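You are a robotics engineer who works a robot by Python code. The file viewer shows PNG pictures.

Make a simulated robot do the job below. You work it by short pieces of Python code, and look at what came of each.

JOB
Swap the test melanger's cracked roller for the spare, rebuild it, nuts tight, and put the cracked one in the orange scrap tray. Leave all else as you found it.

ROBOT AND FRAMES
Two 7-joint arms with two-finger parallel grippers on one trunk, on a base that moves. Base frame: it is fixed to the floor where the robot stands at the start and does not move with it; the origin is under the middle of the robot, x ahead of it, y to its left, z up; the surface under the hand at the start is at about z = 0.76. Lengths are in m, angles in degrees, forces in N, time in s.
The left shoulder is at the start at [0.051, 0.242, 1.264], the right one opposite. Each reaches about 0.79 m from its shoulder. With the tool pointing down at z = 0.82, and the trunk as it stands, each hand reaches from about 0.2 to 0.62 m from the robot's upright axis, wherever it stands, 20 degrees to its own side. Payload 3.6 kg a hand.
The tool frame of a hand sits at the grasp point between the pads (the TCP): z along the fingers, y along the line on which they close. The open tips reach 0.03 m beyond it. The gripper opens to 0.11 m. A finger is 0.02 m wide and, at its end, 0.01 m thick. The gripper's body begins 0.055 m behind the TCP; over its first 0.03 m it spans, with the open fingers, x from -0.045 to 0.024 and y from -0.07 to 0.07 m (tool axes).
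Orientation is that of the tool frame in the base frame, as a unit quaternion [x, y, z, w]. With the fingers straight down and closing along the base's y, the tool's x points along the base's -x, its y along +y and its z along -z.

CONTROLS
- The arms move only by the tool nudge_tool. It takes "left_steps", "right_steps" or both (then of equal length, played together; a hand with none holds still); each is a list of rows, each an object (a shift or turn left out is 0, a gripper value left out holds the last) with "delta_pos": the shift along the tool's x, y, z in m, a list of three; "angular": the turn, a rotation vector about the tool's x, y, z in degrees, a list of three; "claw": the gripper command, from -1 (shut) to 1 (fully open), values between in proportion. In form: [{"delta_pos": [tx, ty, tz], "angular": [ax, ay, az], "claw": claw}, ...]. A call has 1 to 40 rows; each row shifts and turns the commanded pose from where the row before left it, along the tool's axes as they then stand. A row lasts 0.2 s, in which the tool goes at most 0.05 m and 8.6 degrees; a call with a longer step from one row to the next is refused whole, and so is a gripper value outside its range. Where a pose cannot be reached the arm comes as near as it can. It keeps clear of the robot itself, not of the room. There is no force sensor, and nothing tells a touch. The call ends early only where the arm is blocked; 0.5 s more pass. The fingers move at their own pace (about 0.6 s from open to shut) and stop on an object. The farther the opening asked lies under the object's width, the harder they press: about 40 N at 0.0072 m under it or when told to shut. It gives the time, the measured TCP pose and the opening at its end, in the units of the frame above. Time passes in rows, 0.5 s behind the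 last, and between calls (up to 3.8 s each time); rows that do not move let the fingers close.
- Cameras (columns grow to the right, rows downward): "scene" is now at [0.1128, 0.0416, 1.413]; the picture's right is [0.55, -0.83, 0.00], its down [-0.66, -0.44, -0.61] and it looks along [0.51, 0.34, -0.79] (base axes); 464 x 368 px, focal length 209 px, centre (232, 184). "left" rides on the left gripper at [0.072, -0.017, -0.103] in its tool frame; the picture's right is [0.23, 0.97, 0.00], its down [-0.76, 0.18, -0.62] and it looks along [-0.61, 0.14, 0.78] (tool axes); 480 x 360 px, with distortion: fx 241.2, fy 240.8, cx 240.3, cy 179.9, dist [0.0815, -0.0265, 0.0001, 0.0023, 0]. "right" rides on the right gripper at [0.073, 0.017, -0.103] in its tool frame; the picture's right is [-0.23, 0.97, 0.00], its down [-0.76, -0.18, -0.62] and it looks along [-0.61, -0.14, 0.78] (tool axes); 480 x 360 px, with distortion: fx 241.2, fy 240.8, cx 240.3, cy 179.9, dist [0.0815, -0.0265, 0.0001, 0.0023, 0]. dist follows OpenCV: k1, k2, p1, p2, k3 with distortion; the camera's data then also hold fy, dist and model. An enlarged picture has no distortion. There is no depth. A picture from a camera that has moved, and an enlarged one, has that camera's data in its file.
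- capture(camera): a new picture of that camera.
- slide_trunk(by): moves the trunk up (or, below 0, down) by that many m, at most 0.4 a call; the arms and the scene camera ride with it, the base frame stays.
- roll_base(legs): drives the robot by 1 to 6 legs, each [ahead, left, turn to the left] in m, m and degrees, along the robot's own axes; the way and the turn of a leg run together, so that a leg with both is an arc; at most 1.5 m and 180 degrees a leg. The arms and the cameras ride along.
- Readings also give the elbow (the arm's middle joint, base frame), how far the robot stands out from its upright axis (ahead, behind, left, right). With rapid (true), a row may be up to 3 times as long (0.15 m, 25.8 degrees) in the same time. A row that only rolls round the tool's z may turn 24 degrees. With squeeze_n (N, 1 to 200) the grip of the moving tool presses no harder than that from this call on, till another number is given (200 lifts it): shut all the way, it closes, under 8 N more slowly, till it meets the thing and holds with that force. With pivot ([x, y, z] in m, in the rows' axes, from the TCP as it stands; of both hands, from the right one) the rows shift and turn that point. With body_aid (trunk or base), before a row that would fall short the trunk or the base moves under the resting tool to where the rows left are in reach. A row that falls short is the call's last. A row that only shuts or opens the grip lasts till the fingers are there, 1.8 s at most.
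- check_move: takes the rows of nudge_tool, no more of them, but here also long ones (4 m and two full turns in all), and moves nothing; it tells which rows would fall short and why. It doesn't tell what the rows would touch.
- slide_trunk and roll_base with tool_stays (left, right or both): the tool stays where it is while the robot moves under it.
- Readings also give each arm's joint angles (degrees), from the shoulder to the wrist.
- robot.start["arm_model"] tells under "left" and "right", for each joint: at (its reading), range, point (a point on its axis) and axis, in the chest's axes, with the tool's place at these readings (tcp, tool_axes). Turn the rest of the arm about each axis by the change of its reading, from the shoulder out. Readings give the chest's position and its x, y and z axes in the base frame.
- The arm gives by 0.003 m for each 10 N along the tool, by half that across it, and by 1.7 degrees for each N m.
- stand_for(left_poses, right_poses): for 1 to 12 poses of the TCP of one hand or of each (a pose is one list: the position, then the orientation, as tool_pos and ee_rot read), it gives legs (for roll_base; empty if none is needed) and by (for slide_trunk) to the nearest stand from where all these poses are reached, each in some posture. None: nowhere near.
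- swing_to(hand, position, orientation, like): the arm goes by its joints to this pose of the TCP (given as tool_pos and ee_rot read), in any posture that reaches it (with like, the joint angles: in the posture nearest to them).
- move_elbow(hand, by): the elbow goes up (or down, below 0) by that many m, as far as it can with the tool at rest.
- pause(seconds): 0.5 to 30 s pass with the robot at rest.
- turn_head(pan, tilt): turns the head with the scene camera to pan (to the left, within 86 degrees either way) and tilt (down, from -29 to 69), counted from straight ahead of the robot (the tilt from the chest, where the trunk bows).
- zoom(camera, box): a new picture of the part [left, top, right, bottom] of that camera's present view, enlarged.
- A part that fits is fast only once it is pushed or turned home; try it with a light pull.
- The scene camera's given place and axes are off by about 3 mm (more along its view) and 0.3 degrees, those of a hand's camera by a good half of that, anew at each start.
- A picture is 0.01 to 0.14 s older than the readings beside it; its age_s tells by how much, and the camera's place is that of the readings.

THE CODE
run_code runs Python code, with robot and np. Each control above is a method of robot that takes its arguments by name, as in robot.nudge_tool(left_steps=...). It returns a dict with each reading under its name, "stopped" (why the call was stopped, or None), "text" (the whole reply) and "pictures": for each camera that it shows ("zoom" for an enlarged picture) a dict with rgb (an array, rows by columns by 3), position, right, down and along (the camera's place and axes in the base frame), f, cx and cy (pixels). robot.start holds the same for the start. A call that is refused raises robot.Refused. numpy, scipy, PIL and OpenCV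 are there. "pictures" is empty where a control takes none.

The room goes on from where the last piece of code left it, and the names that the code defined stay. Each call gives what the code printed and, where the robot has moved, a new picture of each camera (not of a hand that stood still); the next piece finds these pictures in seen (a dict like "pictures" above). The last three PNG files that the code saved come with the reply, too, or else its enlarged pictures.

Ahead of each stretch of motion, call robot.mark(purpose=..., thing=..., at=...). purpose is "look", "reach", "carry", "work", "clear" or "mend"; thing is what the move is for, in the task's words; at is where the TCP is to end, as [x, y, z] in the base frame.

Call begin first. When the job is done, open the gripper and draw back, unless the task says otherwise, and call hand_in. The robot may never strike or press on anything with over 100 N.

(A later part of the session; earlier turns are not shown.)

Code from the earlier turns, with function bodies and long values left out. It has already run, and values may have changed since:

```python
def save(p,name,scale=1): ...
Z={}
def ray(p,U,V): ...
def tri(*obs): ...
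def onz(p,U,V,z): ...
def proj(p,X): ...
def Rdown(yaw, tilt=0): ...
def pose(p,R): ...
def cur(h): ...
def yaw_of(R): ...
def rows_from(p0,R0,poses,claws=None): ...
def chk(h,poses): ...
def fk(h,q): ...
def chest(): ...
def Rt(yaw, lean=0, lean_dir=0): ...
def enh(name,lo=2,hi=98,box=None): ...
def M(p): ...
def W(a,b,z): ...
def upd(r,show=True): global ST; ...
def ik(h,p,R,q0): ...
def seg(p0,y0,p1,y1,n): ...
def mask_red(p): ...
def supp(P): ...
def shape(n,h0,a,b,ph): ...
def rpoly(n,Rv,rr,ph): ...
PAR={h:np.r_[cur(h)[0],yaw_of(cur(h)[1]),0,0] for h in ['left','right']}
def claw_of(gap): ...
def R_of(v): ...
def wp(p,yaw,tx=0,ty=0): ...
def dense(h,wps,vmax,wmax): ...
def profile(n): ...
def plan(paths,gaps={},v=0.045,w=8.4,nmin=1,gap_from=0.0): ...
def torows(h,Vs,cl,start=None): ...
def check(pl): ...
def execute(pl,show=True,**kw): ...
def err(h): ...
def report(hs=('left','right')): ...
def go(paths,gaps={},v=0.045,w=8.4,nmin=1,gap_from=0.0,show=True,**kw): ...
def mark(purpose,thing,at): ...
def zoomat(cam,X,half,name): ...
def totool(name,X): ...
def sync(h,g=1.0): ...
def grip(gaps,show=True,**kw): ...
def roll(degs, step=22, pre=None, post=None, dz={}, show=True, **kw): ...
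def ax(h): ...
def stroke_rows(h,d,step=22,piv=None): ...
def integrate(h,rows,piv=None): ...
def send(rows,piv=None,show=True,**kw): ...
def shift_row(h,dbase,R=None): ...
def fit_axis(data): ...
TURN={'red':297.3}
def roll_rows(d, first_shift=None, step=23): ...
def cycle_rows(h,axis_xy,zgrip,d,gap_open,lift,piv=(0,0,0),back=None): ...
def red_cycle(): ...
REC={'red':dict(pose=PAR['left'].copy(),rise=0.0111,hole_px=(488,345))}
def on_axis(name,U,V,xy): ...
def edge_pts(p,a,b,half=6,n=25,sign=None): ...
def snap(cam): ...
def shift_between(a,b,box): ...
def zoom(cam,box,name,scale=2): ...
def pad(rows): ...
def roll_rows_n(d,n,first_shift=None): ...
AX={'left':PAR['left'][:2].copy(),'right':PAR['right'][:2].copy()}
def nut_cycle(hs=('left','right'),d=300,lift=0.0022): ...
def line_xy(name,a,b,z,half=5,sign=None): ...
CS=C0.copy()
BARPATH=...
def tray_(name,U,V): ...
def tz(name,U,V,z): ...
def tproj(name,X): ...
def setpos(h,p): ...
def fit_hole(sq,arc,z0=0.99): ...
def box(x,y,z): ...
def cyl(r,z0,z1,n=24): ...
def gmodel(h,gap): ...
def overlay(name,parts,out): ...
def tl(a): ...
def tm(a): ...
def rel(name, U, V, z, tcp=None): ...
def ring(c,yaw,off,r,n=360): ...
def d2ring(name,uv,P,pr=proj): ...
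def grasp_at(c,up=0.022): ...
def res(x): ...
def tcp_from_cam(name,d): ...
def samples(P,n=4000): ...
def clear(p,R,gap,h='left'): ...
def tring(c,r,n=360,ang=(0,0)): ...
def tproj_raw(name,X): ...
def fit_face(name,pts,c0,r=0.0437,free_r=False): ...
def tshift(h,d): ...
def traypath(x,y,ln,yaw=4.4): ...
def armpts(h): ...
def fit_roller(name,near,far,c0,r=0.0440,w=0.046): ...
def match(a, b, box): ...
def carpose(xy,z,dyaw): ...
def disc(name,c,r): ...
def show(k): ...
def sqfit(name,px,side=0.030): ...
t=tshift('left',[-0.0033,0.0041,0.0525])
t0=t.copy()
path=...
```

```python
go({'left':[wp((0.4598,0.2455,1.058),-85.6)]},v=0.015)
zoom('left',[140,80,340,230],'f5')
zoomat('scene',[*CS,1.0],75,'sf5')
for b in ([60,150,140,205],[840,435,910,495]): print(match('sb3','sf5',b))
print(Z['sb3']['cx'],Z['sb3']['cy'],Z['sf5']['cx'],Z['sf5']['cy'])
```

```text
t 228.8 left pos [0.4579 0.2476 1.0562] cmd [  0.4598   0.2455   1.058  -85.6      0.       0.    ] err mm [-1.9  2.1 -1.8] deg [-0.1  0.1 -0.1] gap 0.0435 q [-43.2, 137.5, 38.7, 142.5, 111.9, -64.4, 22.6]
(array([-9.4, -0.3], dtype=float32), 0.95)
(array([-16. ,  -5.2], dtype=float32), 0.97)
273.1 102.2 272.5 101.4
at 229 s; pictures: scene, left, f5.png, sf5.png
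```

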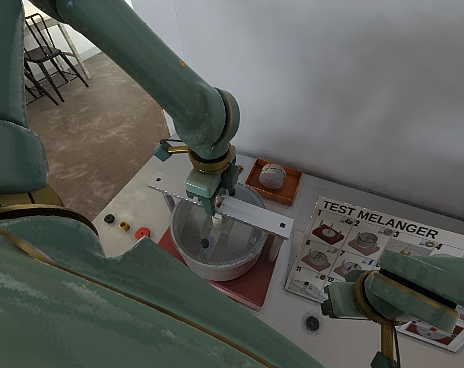

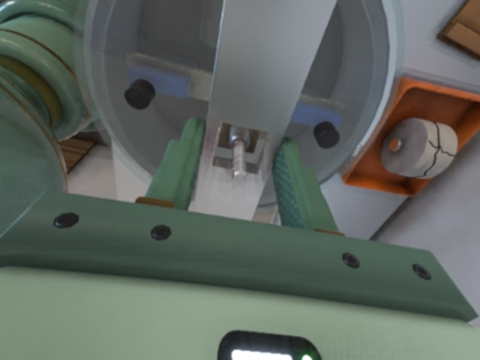

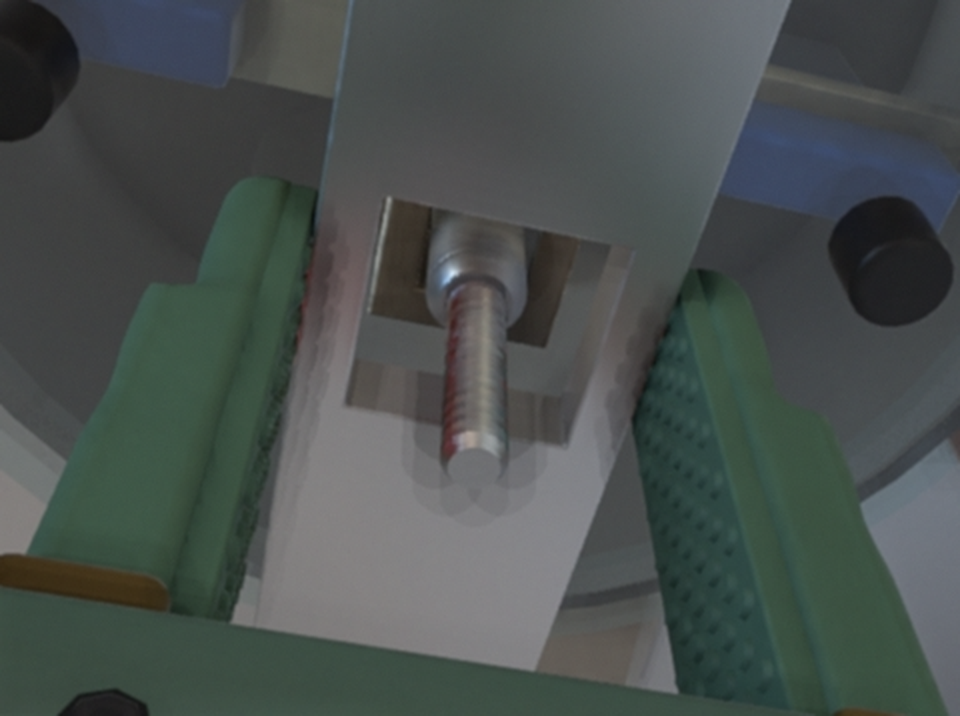

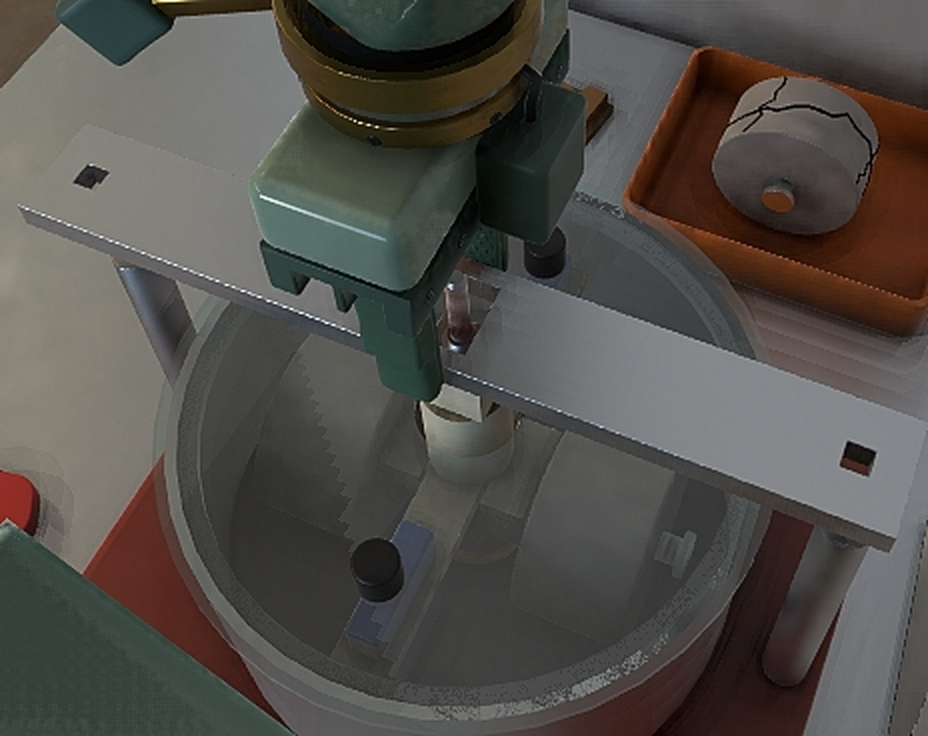

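```python
cb=sqfit('b3',[(384,212),(633,265),(565,460),(342,420)])
cf=sqfit('f5',[(387,197),(636,251),(568,446),(346,405)])
print('stud b3',tz('b3',477,450,-0.001),'f5',tz('f5',473,466,-0.001))
for n,pl,pr in (('sb3',(100,177),(874,463)),('sf5',(91,177),(858,458))):
    a=onz(n,*pl,1.036);b=onz(n,*pr,1.036);print(n,a.round(4),b.round(4),M(a).round(4),M(b).round(4))
print(AX)
zoomat('scene',[*AX['left'],1.025],15,'sfl');zoomat('scene',[*AX['right'],1.025],15,'sfr')
```

```text
b3 z 0.0205 centre(tool) [-0.0013  0.0006  0.0205] ang 0.2 -0.29999999999999716
f5 z 0.022 centre(tool) [-0.0001  0.0007  0.022 ] ang -0.1 -0.09999999999999432
stud b3 [-0.0013  0.0002 -0.001 ] f5 [-0.0036  0.0002 -0.001 ]
sb3 [0.4503 0.3922 1.036 ] [0.4724 0.0982 1.036 ] [0.0024 0.1493 1.036 ] [ 0.0018 -0.1456  1.036 ]
sf5 [0.4486 0.396  1.036 ] [0.4717 0.1028 1.036 ] [0.001  0.1532 1.036 ] [ 0.0015 -0.1409  1.036 ]
{'left': array([0.4484, 0.391 ]), 'right': array([0.4703, 0.0963])}
at 229 s; pictures: sfl.png, sfr.png
```

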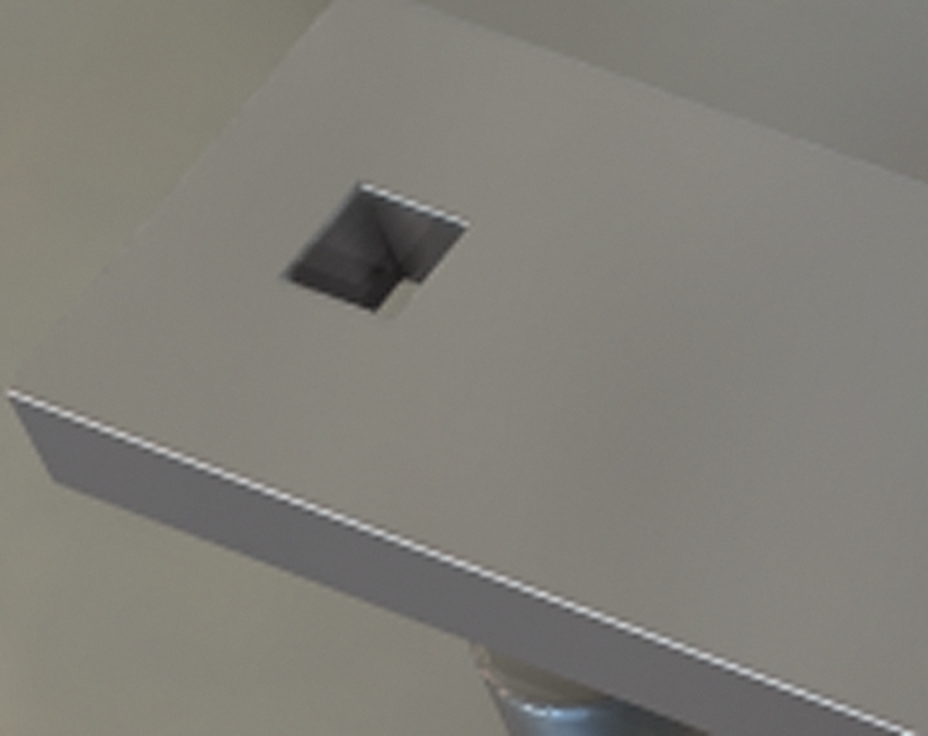

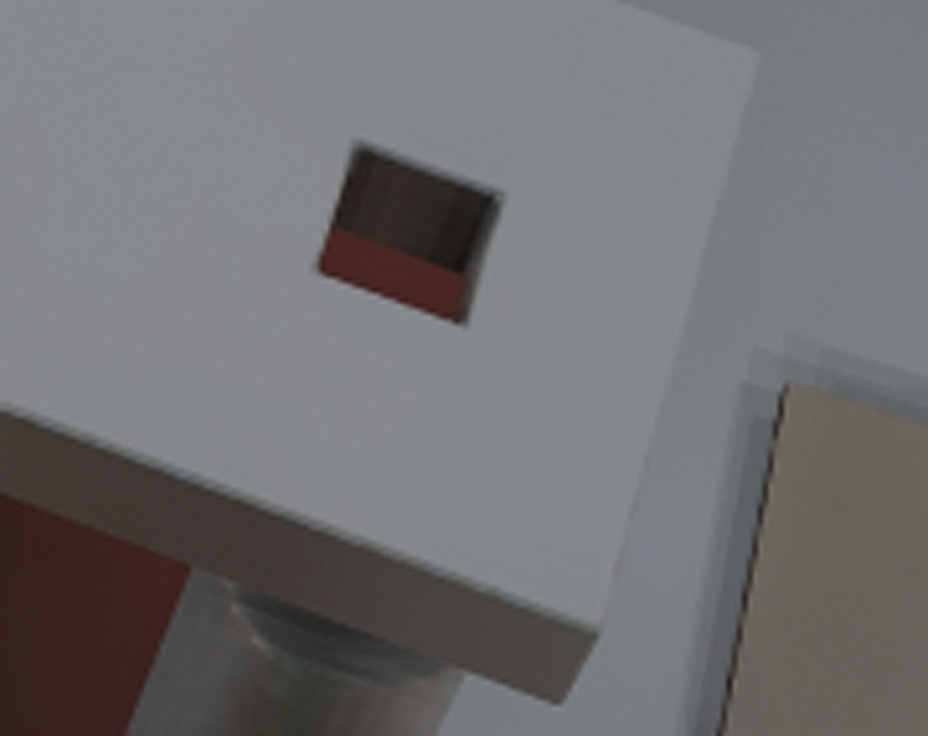

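```python
t=tshift('left',[-0.0038,-0.0001,0]);t[3]=-85.7
go({'left':[t]},v=0.01)
zoom('left',[140,80,340,230],'f6')
zoomat('scene',[*CS,1.0],75,'sf6')
for b in ([60,150,140,205],[840,435,910,495]): print(match('sb3','sf6',b))
print(Z['sb3']['cx'],Z['sb3']['cy'],Z['sf6']['cx'],Z['sf6']['cy'])
print(match('f5','f6',[435,420,515,490]))
```

```text
t 229.4 left pos [0.4569 0.2421 1.0581] cmd [  0.46     0.2417   1.058  -85.7      0.       0.    ] err mm [-3.1  0.4  0.1] deg [-0.1  0.1 -0. ] gap 0.0435 q [-43.7, 138.9, 39.4, 142.2, 112.1, -63.8, 23.3]
(array([2.8, 4.4], dtype=float32), 0.93)
(array([1.6, 2.2], dtype=float32), 0.96)
273.1 102.2 272.8 101.4
(array([ 10.3, -42.9], dtype=float32), 0.69)
at 229 s; pictures: scene, left, f6.png, sf6.png
```

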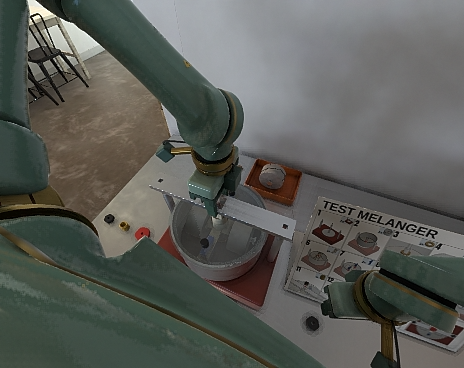

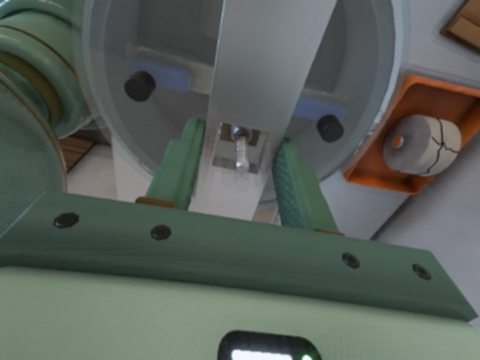

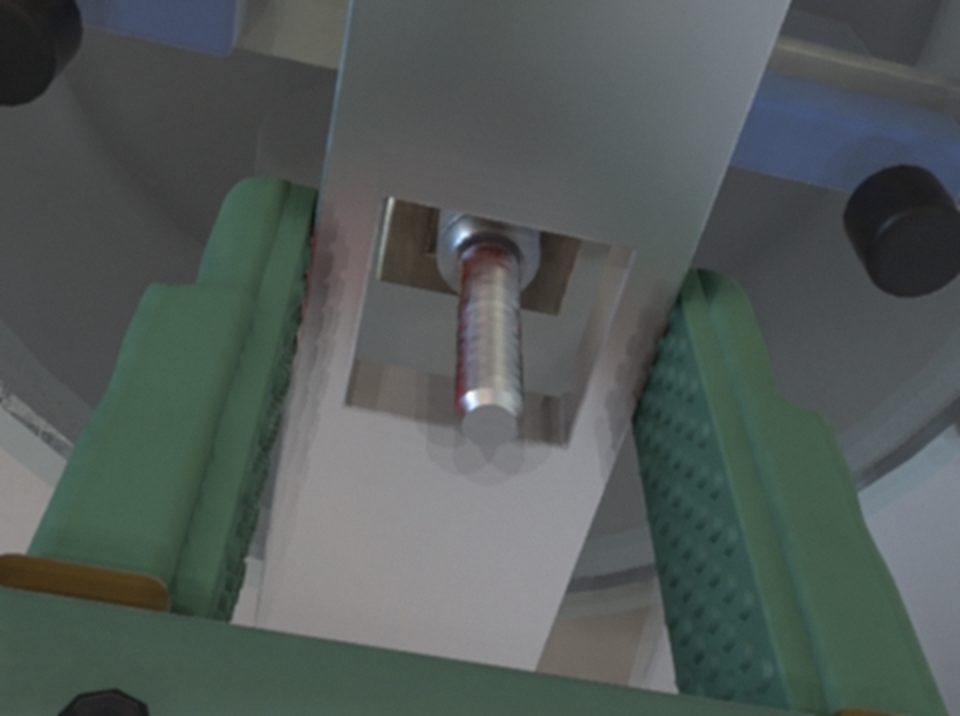

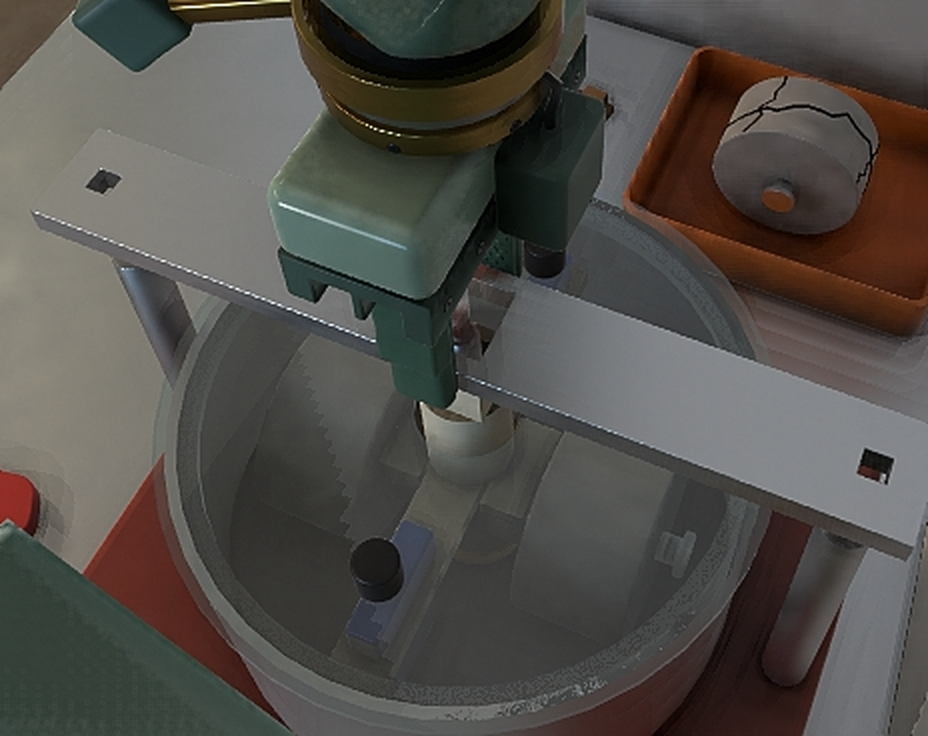

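```python
print(tz('f6',489,425,0.0005), cf)
for n,pl,pr,z in (('sb3',(100,177),(874,463),1.0357),('sf6',(103.4,183),(876.2,466.8),1.0355)):
    a=onz(n,*pl,z);b=onz(n,*pr,z);print(n,M(a).round(4),M(b).round(4))
show('sb2');show('b2')
print(Z['b2']['tool'][0],Z['b3']['tool'][0])
```

```text
[0.0012 0.0009 0.0005] [-0.000075  0.000725  0.022   ]
sb3 [0.0025 0.1495 1.0357] [ 0.0019 -0.1456  1.0357]
sf6 [0.0007 0.1476 1.0355] [ 0.0011 -0.1472  1.0355]
[0.4589 0.244  1.0215] [0.459  0.2451 1.0562]
at 229 s; pictures: sb2_v.png, b2_v.png
```

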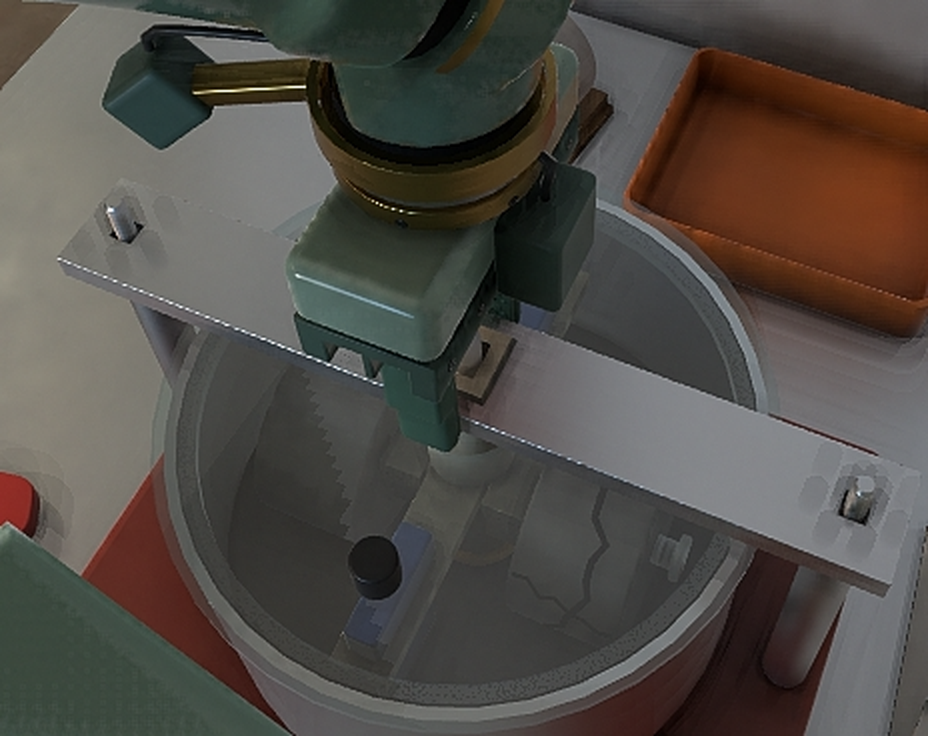

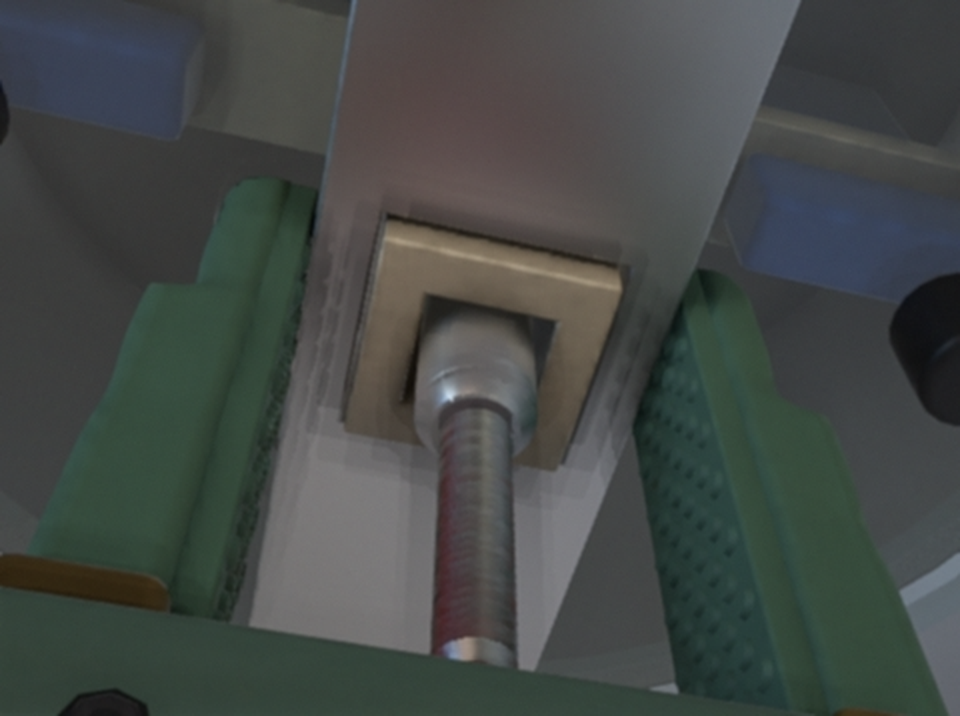

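```python
t=PAR['left'].copy();t[2]=1.046
go({'left':[t]},v=0.004)
zoom('left',[140,80,340,230],'f7')
zoomat('scene',[*CS,1.0],75,'sf7')
```

```text
t 230.7 left pos [0.4594 0.2408 1.0447] cmd [  0.46     0.2417   1.046  -85.7      0.       0.    ] err mm [-0.6 -0.9 -1.3] deg [-0.1  0.1 -0. ] gap 0.0435 q [-47.0, 138.9, 39.4, 141.7, 108.3, -63.6, 25.0]
at 231 s; pictures: scene, left, f7.png, sf7.png
```

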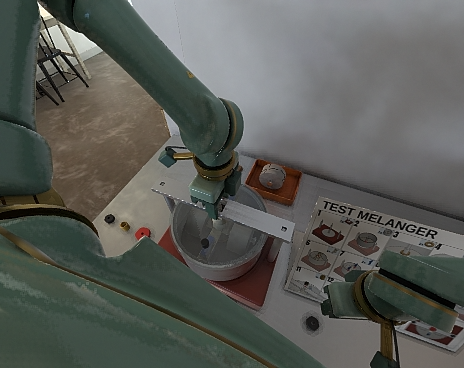

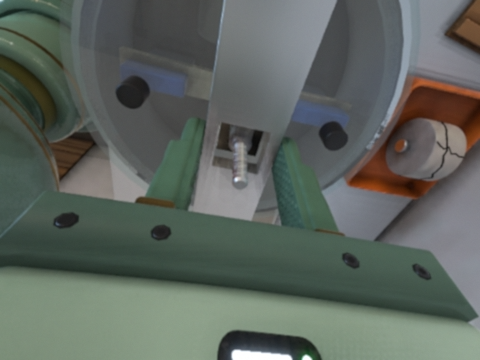

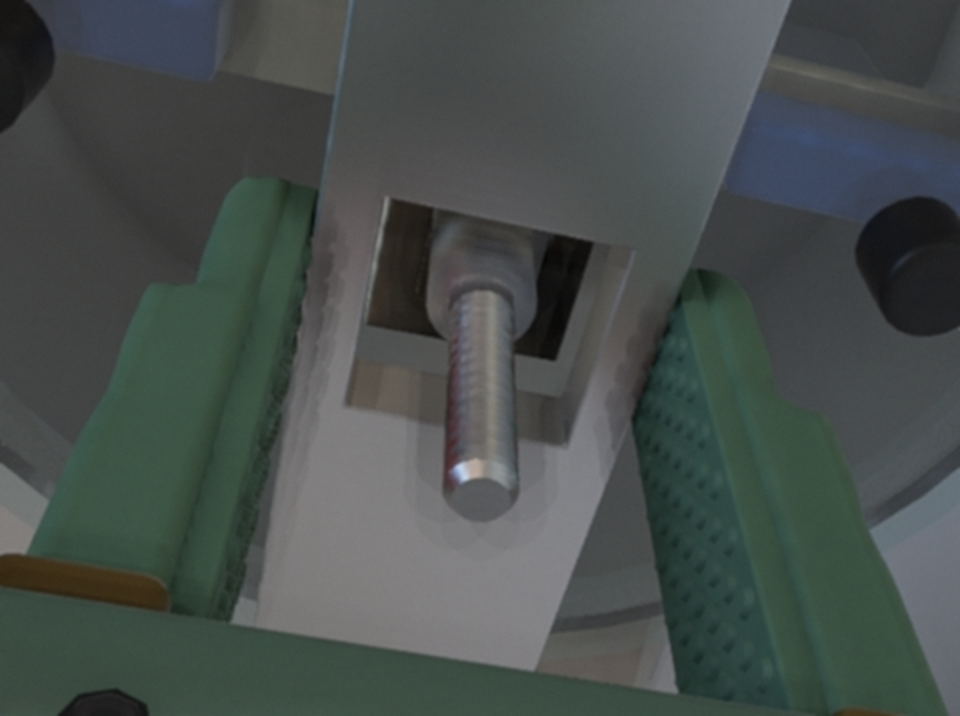

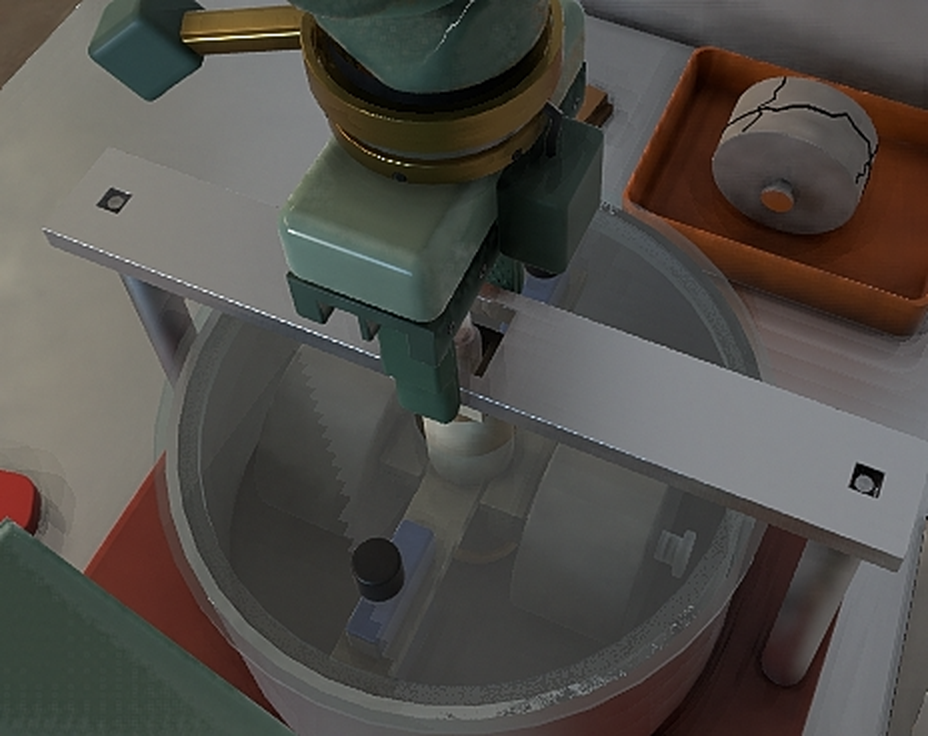

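```python
for z in (0.038,0.039,0.040,0.041): print(z,tz('f7',557,361,z),tz('f7',365,325,z),tz('f7',591,240,z))
print(tz('f7',482,499,-0.012))
for z in (0.0175,0.0165):print([tz('b2',*uv,z) for uv in [(386,222),(619,271),(553,470),(345,430)]])
zoomat('scene',[*AX['left'],1.02],12,'sfl');zoomat('scene',[*AX['right'],1.02],12,'sfr')
```

```text
0.038 [-0.012   0.0142  0.038 ] [-0.0124 -0.0136  0.038 ] [0.0074 0.0136 0.038 ]
0.039 [-0.0126  0.0145  0.039 ] [-0.013  -0.0135  0.039 ] [0.0069 0.0138 0.039 ]
0.04 [-0.0133  0.0147  0.04  ] [-0.0136 -0.0135  0.04  ] [0.0065 0.014  0.04  ]
0.041 [-0.0139  0.0149  0.041 ] [-0.0142 -0.0135  0.041 ] [0.006  0.0142 0.041 ]
[ 0.0009  0.0002 -0.012 ]
[array([ 0.014 , -0.0139,  0.0175]), array([0.0141, 0.0134, 0.0175]), array([-0.016 ,  0.0137,  0.0175]), array([-0.0158, -0.0139,  0.0175])]
[array([ 0.0145, -0.014 ,  0.0165]), array([0.0146, 0.0132, 0.0165]), array([-0.0152,  0.0135,  0.0165]), array([-0.015 , -0.0139,  0.0165])]
at 231 s; pictures: sfl.png, sfr.png
```

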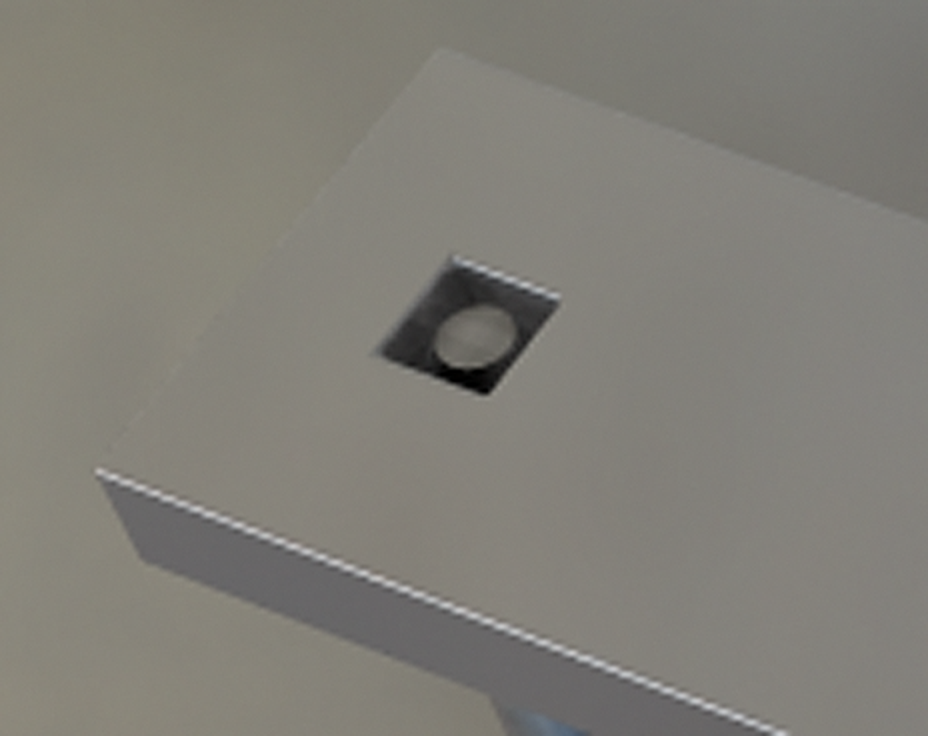

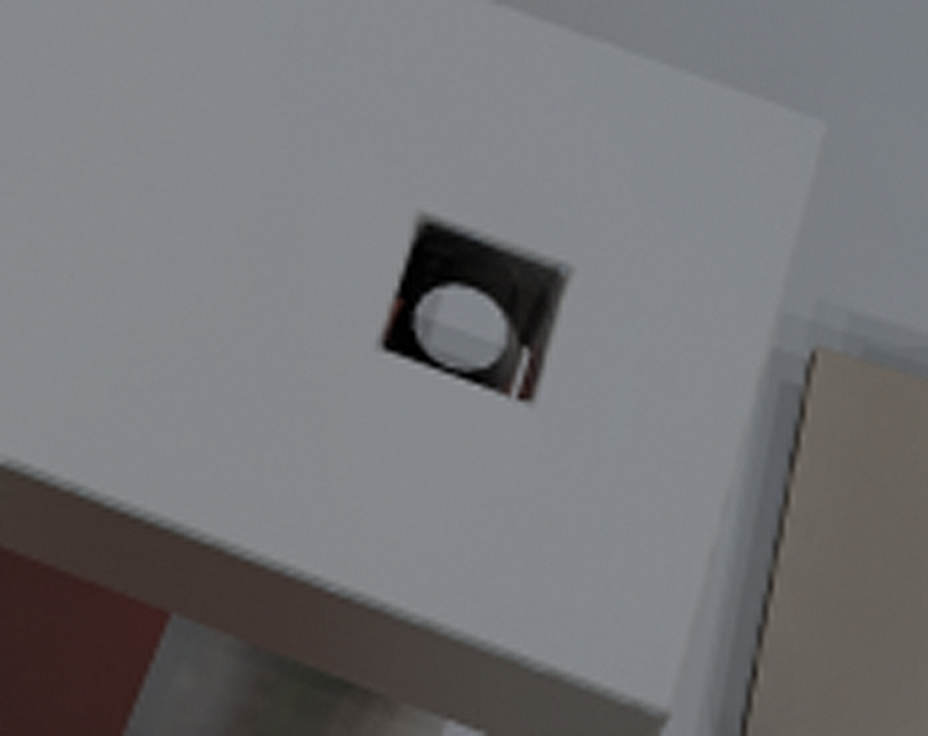

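```python
t=tshift('left',[0.0014,0.0,0.004]);t2=t.copy();t2[2]=1.033
go({'left':[t,t2]},v=0.003)
zoom('left',[140,80,340,230],'f8')
```

```text
t 232.0 left pos [0.46   0.2435 1.0326] cmd [  0.4599   0.2431   1.033  -85.7      0.       0.    ] err mm [ 0.1  0.4 -0.4] deg [-0.1  0.2 -0.1] gap 0.0435 q [-49.1, 139.2, 38.5, 141.2, 105.1, -62.6, 25.7]
at 232 s; pictures: scene, left, f8.png
```

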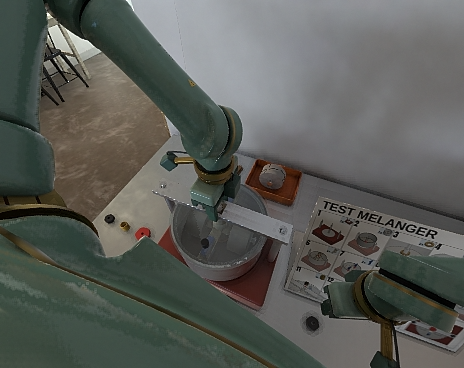

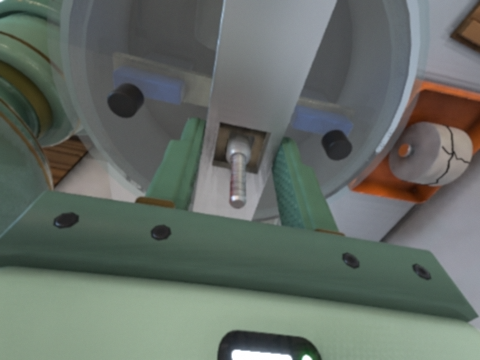

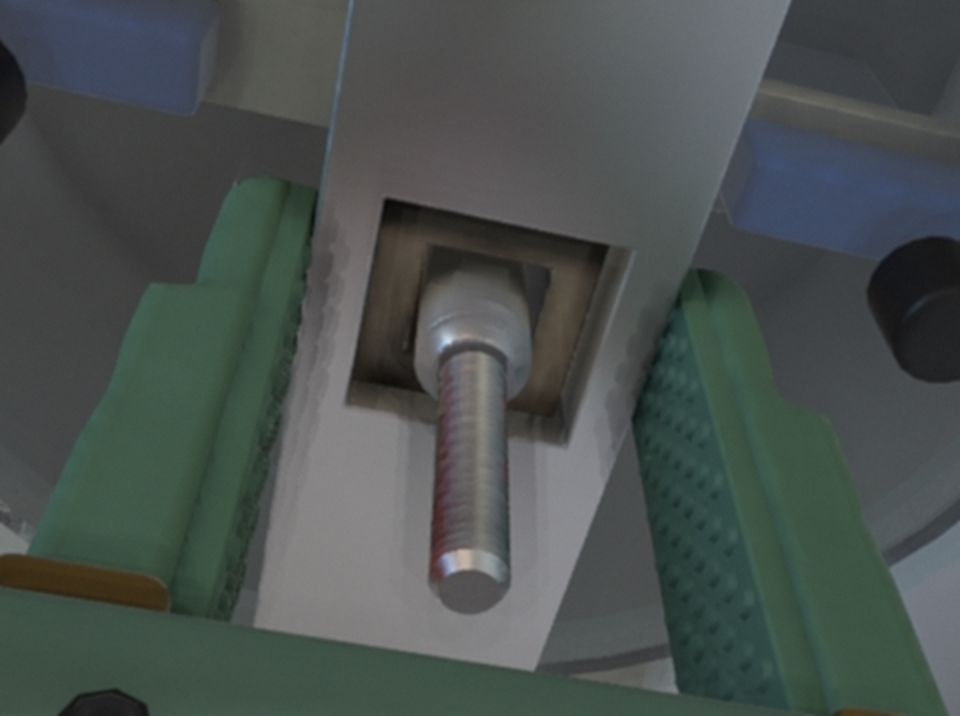

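```python
t=PAR['left'].copy();t[2]=1.0222
go({'left':[t]},v=0.004)
zoom('left',[140,80,340,230],'f9')
zoomat('scene',[*CS,1.0],75,'sf9')
for b in ([50,190,160,290],[820,460,920,600]): print(match('sb2','sf9',b))
print(Z['sb2']['cx'],Z['sb2']['cy'],Z['sf9']['cx'],Z['sf9']['cy'])
```

```text
t 233.1 left pos [0.4596 0.2437 1.0223] cmd [  0.4599   0.2431   1.0222 -85.7      0.       0.    ] err mm [-0.3  0.6  0.1] deg [-0.2  0.2  0.1] gap 0.0435 q [-50.8, 139.8, 38.0, 140.9, 102.6, -61.7, 27.0]
(array([1.6, 1.6], dtype=float32), 0.73)
(array([-2.4, -1.7], dtype=float32), 0.93)
272.8 102.4 271.9 100.9
at 233 s; pictures: scene, left, f9.png, sf9.png
```

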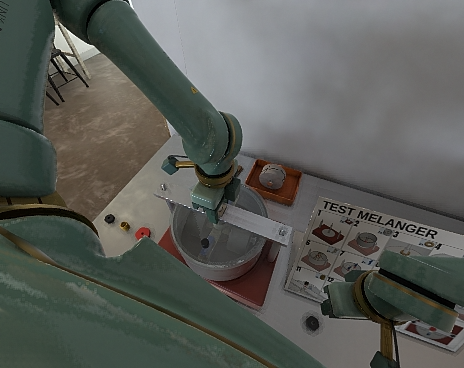

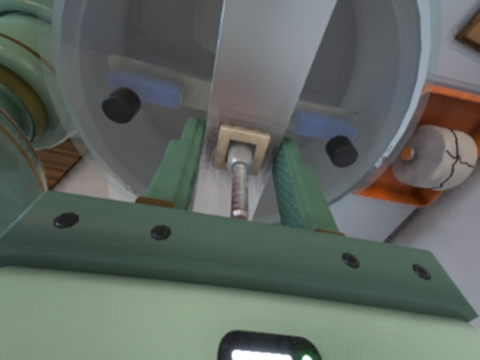

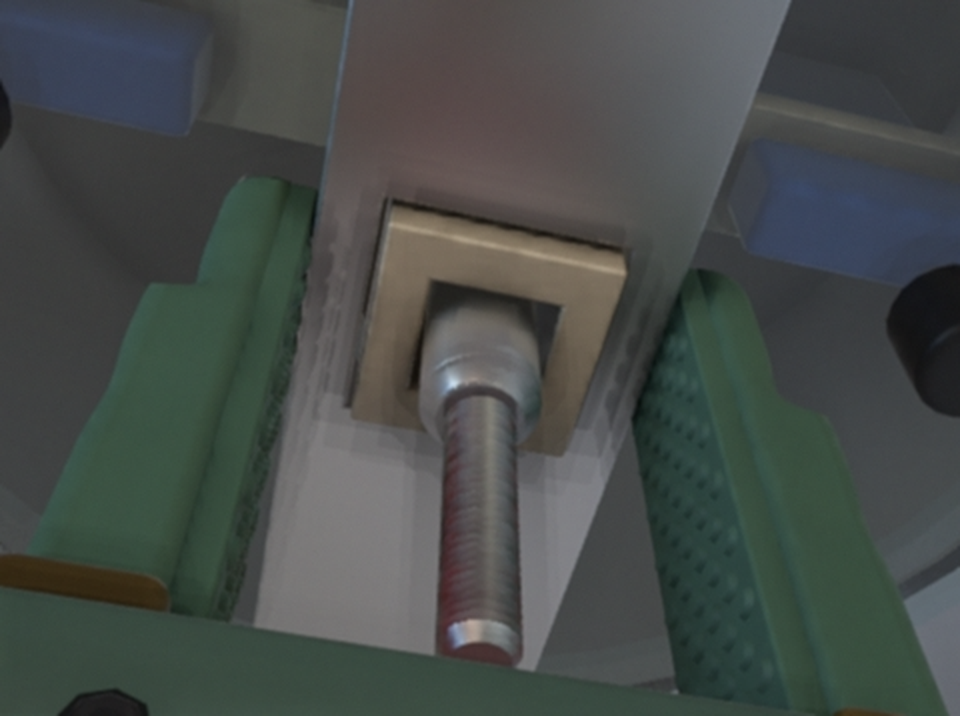

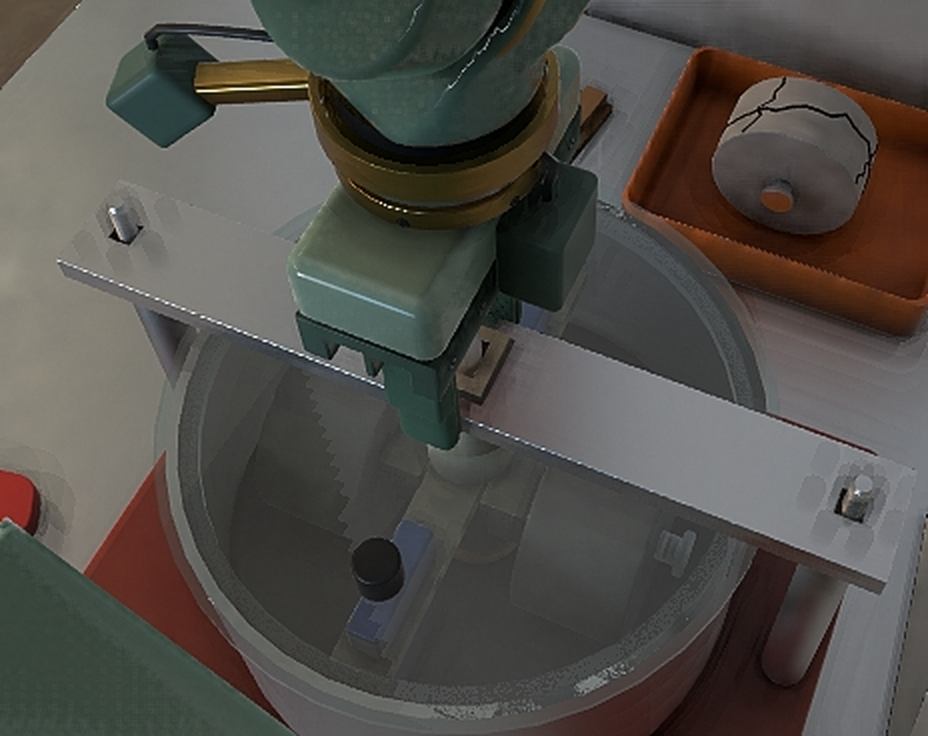

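```python
am=robot.start['arm_model']
print([j['range'] for j in am['left']['joints']] if 'joints' in am['left'] else am['left'])
print(REC.keys());print(REC['nutL']);print(REC['nutR']);print(TURN)
pl_=[wp((0.4599,0.2431,1.098),-85.7),wp((0.468,0.31,1.105),-70),wp((0.458,0.47,1.08),-30),wp((0.41,0.59,0.98),10),wp((0.365,0.64,0.86),32),wp((0.365,0.64,0.83),32)]
pr_=[wp((0.39,-0.06,0.86),25),wp((0.39,-0.06,0.83),25)]
print(check(plan({'left':pl_,'right':pr_},{'left':0.05},0.045,8.4,1,0.4)))
for k in ['nl6','nl7','nl8','nr6','nr7','nr8','nl1','nr1']:
    print(k,Z[k]['tool'][0],Z[k]['f'],Z[k]['cx'],Z[k]['cy'])
show('nl6');show('nl7');show('nl8')
```

```text
{'at': [76.42, 82.96, -45.16, 130.53, 163.86, -144.9, 107.49], 'range': [[-66.0, 170.0], [-23.0, 147.0], [-147.0, 147.0], [2.0, 144.0], [-164.0, 164.0], [-164.0, 164.0], [-172.0, 172.0]], 'point': [[0.0195, 0.1734, 0.0003], [0.0195, 0.2414, 0.0003], [0.0306, 0.3343, -0.0024], [0.0814, 0.5485, 0.0066], [0.1525, 0.5034, 0.054], [0.2638, 0.3641, 0.1351], [0.2686, 0.3641, 0.0803]], 'axis': [[0.0, -1.0, -0.0002], [0.2344, -0.0002, 0.9721], [-0.1191, -0.9925, 0.0285], [0.5141, -0.0862, -0.8534], [-0.5682, 0.7111, -0.4142], [-0.8665, 0.2594, 0.4265], [-0.0869, -0.0001, 0.9962]], 'slides': [False, False, False, False, False, False, False], 'tcp': [0.2803, 0.3641, -0.0542], 'tool_axes': [[-0.9962, -0.001, -0.0869], [-0.001, 1.0, 0.0], [0.0869, 0.0001, -0.9962]]}
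dict_keys(['red', 'spring', 'nutL', 'nutR', 'bar', 'lid', 'car', 'roller'])
{'pose': array([ 0.4484    ,  0.391     ,  1.04363299, 55.        ,  0.        ,  0.        ]), 'actual': array([0.4476, 0.3899, 1.0431]), 'rise': 0.006, 'hole_px': (481, 386), 'above': array([0.4477, 0.3908, 1.0741]), 'table': array([ 0.365 ,  0.64  ,  0.7915, 32.    ,  0.    ,  0.    ])}
{'pose': array([ 0.4703    ,  0.0963    ,  1.04373715, 25.        ,  0.        ,  0.        ]), 'actual': array([0.4698, 0.0955, 1.0423]), 'rise': 0.0074, 'hole_px': (491, 407), 'above': array([0.4688, 0.0969, 1.0745]), 'table': array([ 0.39  , -0.06  ,  0.7915, 25.    ,  0.    ,  0.    ])}
{'red': 1593.3, 'left': 1490.3, 'right': 1520.3}
every row is in reach
nl6 [0.4477 0.3908 1.0741] 832.3 241.4 408.2
nl7 [0.3649 0.6385 0.7922] 1156.2 241.6 309.7
nl8 [0.3646 0.6385 0.7907] 1156.2 241.6 309.7
nr6 [0.4688 0.0969 1.0745] 832.3 241.4 408.2
nr7 [ 0.3884 -0.0623  0.7914] 1156.2 241.6 309.7
nr8 [ 0.3889 -0.0608  0.7902] 1156.2 241.6 309.7
nl1 [0.4487 0.3919 1.0364] 1156.2 241.6 309.7
nr1 [0.4695 0.094  1.0357] 1156.2 241.6 309.7
at 233 s; pictures: scene, nl6_v.png, nl7_v.png, nl8_v.png
```

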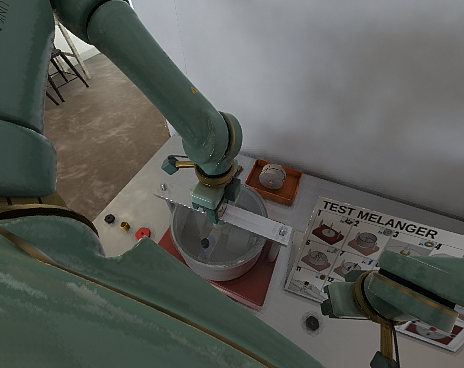

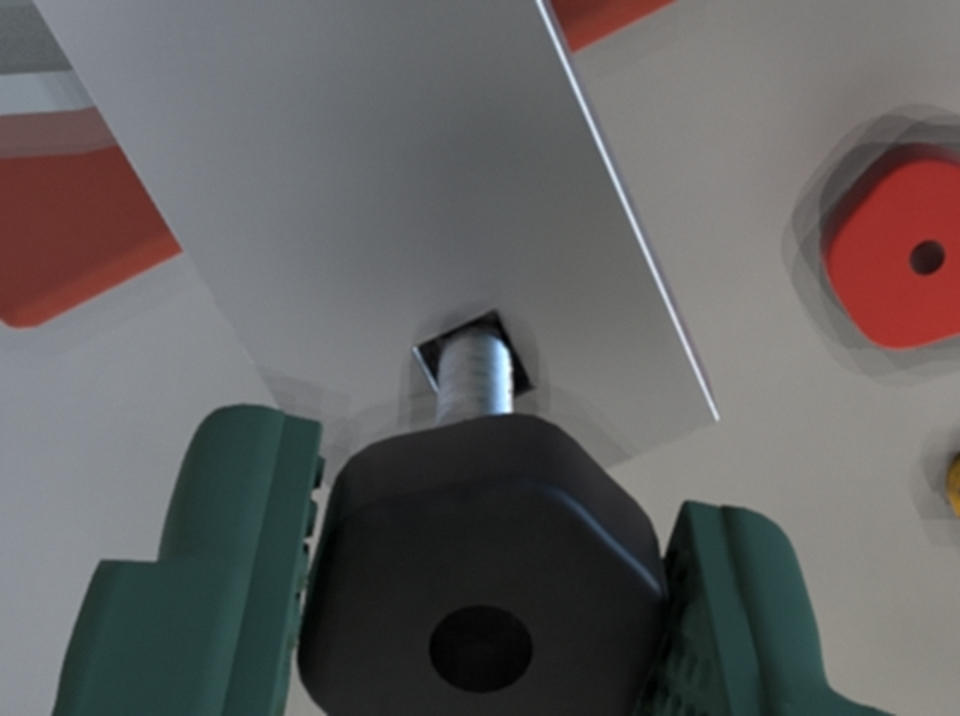

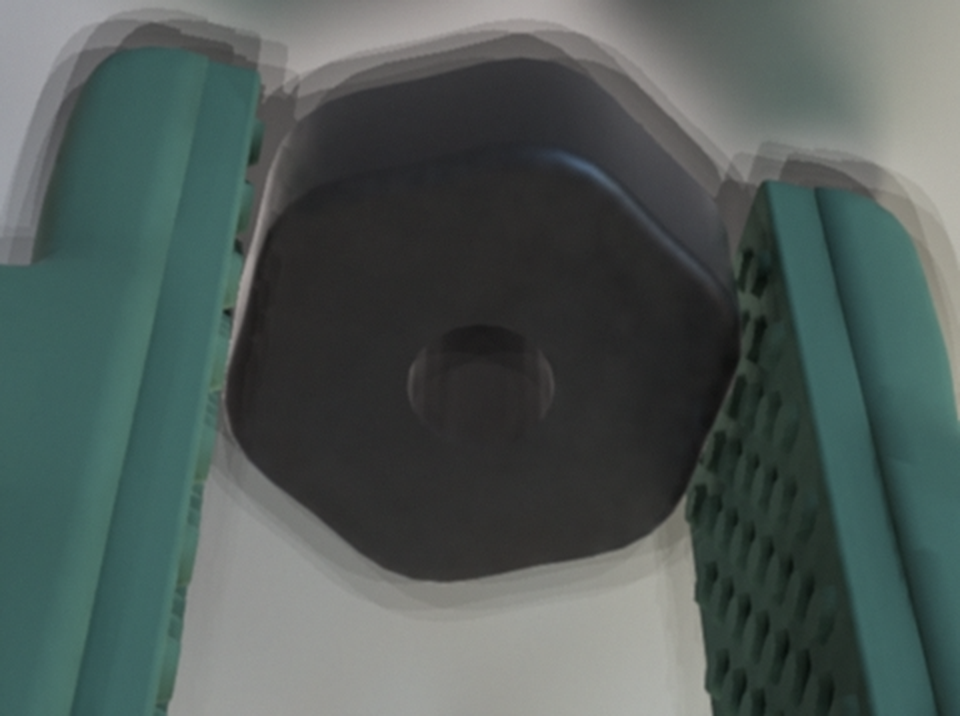

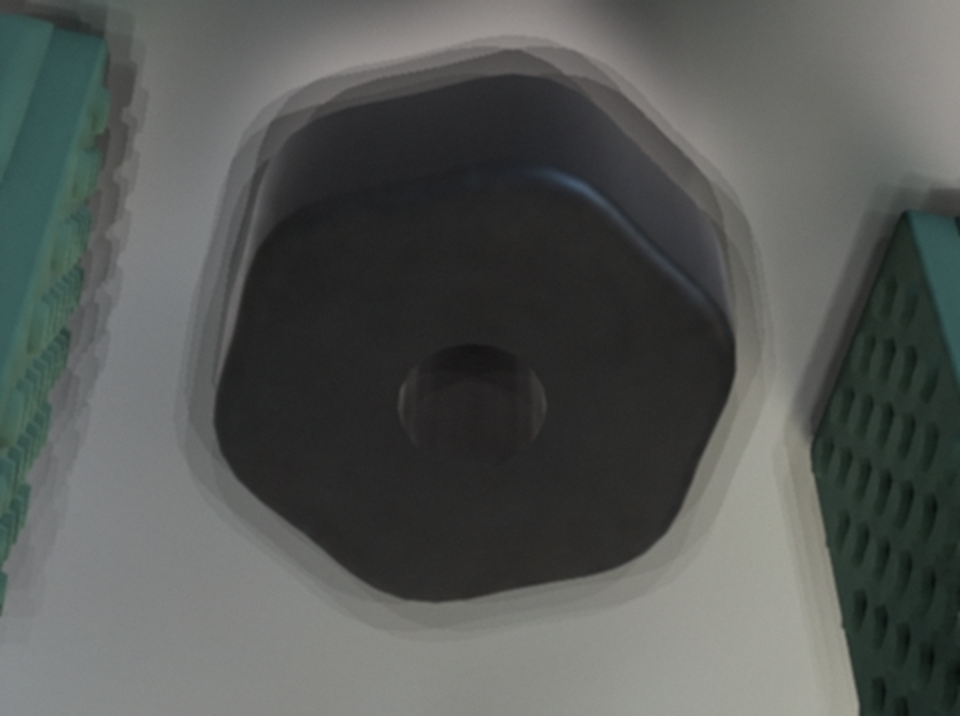

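```python
mark('clear','bar',[0.46,0.243,1.098])
grip({'left':0.06})
mark('reach','black nuts',[0.365,0.64,0.7915])
go({'left':pl_,'right':pr_},{'left':0.05},v=0.045,gap_from=0.4)
zoom('left',[170,60,310,165],'g1l');zoom('right',[170,60,310,165],'g1r')
zoomat('scene',[*CS,1.0],75,'sg1')
```

```text
t 233.7 left pos [0.4609 0.244  1.0212] cmd [  0.4599   0.2431   1.0222 -85.7      0.       0.    ] err mm [ 1.   0.9 -1. ] deg [-0.2  0.2  0.1] gap 0.0596 q [-51.2, 139.9, 37.9, 140.7, 102.1, -61.5, 27.1]
t 238.1 left pos [0.3614 0.6398 0.8283] cmd [ 0.365  0.64   0.83  32.     0.     0.   ] err mm [-3.6 -0.2 -1.7] deg [-0.1  0.1  0. ] gap 0.0495 q [26.7, 98.7, -88.5, 98.7, 97.5, -26.9, 44.4]
t 238.1 right pos [ 0.3897 -0.0585  0.8311] cmd [ 0.39 -0.06  0.83 25.    0.    0.  ] err mm [-0.3  1.5  1.1] deg [-0.2 -0.  -0.3] gap 0.0495 q [86.8, 17.1, -136.9, 120.9, -145.2, 64.4, -108.8]
at 238 s; pictures: scene, right, left, g1l.png, g1r.png, sg1.png
```

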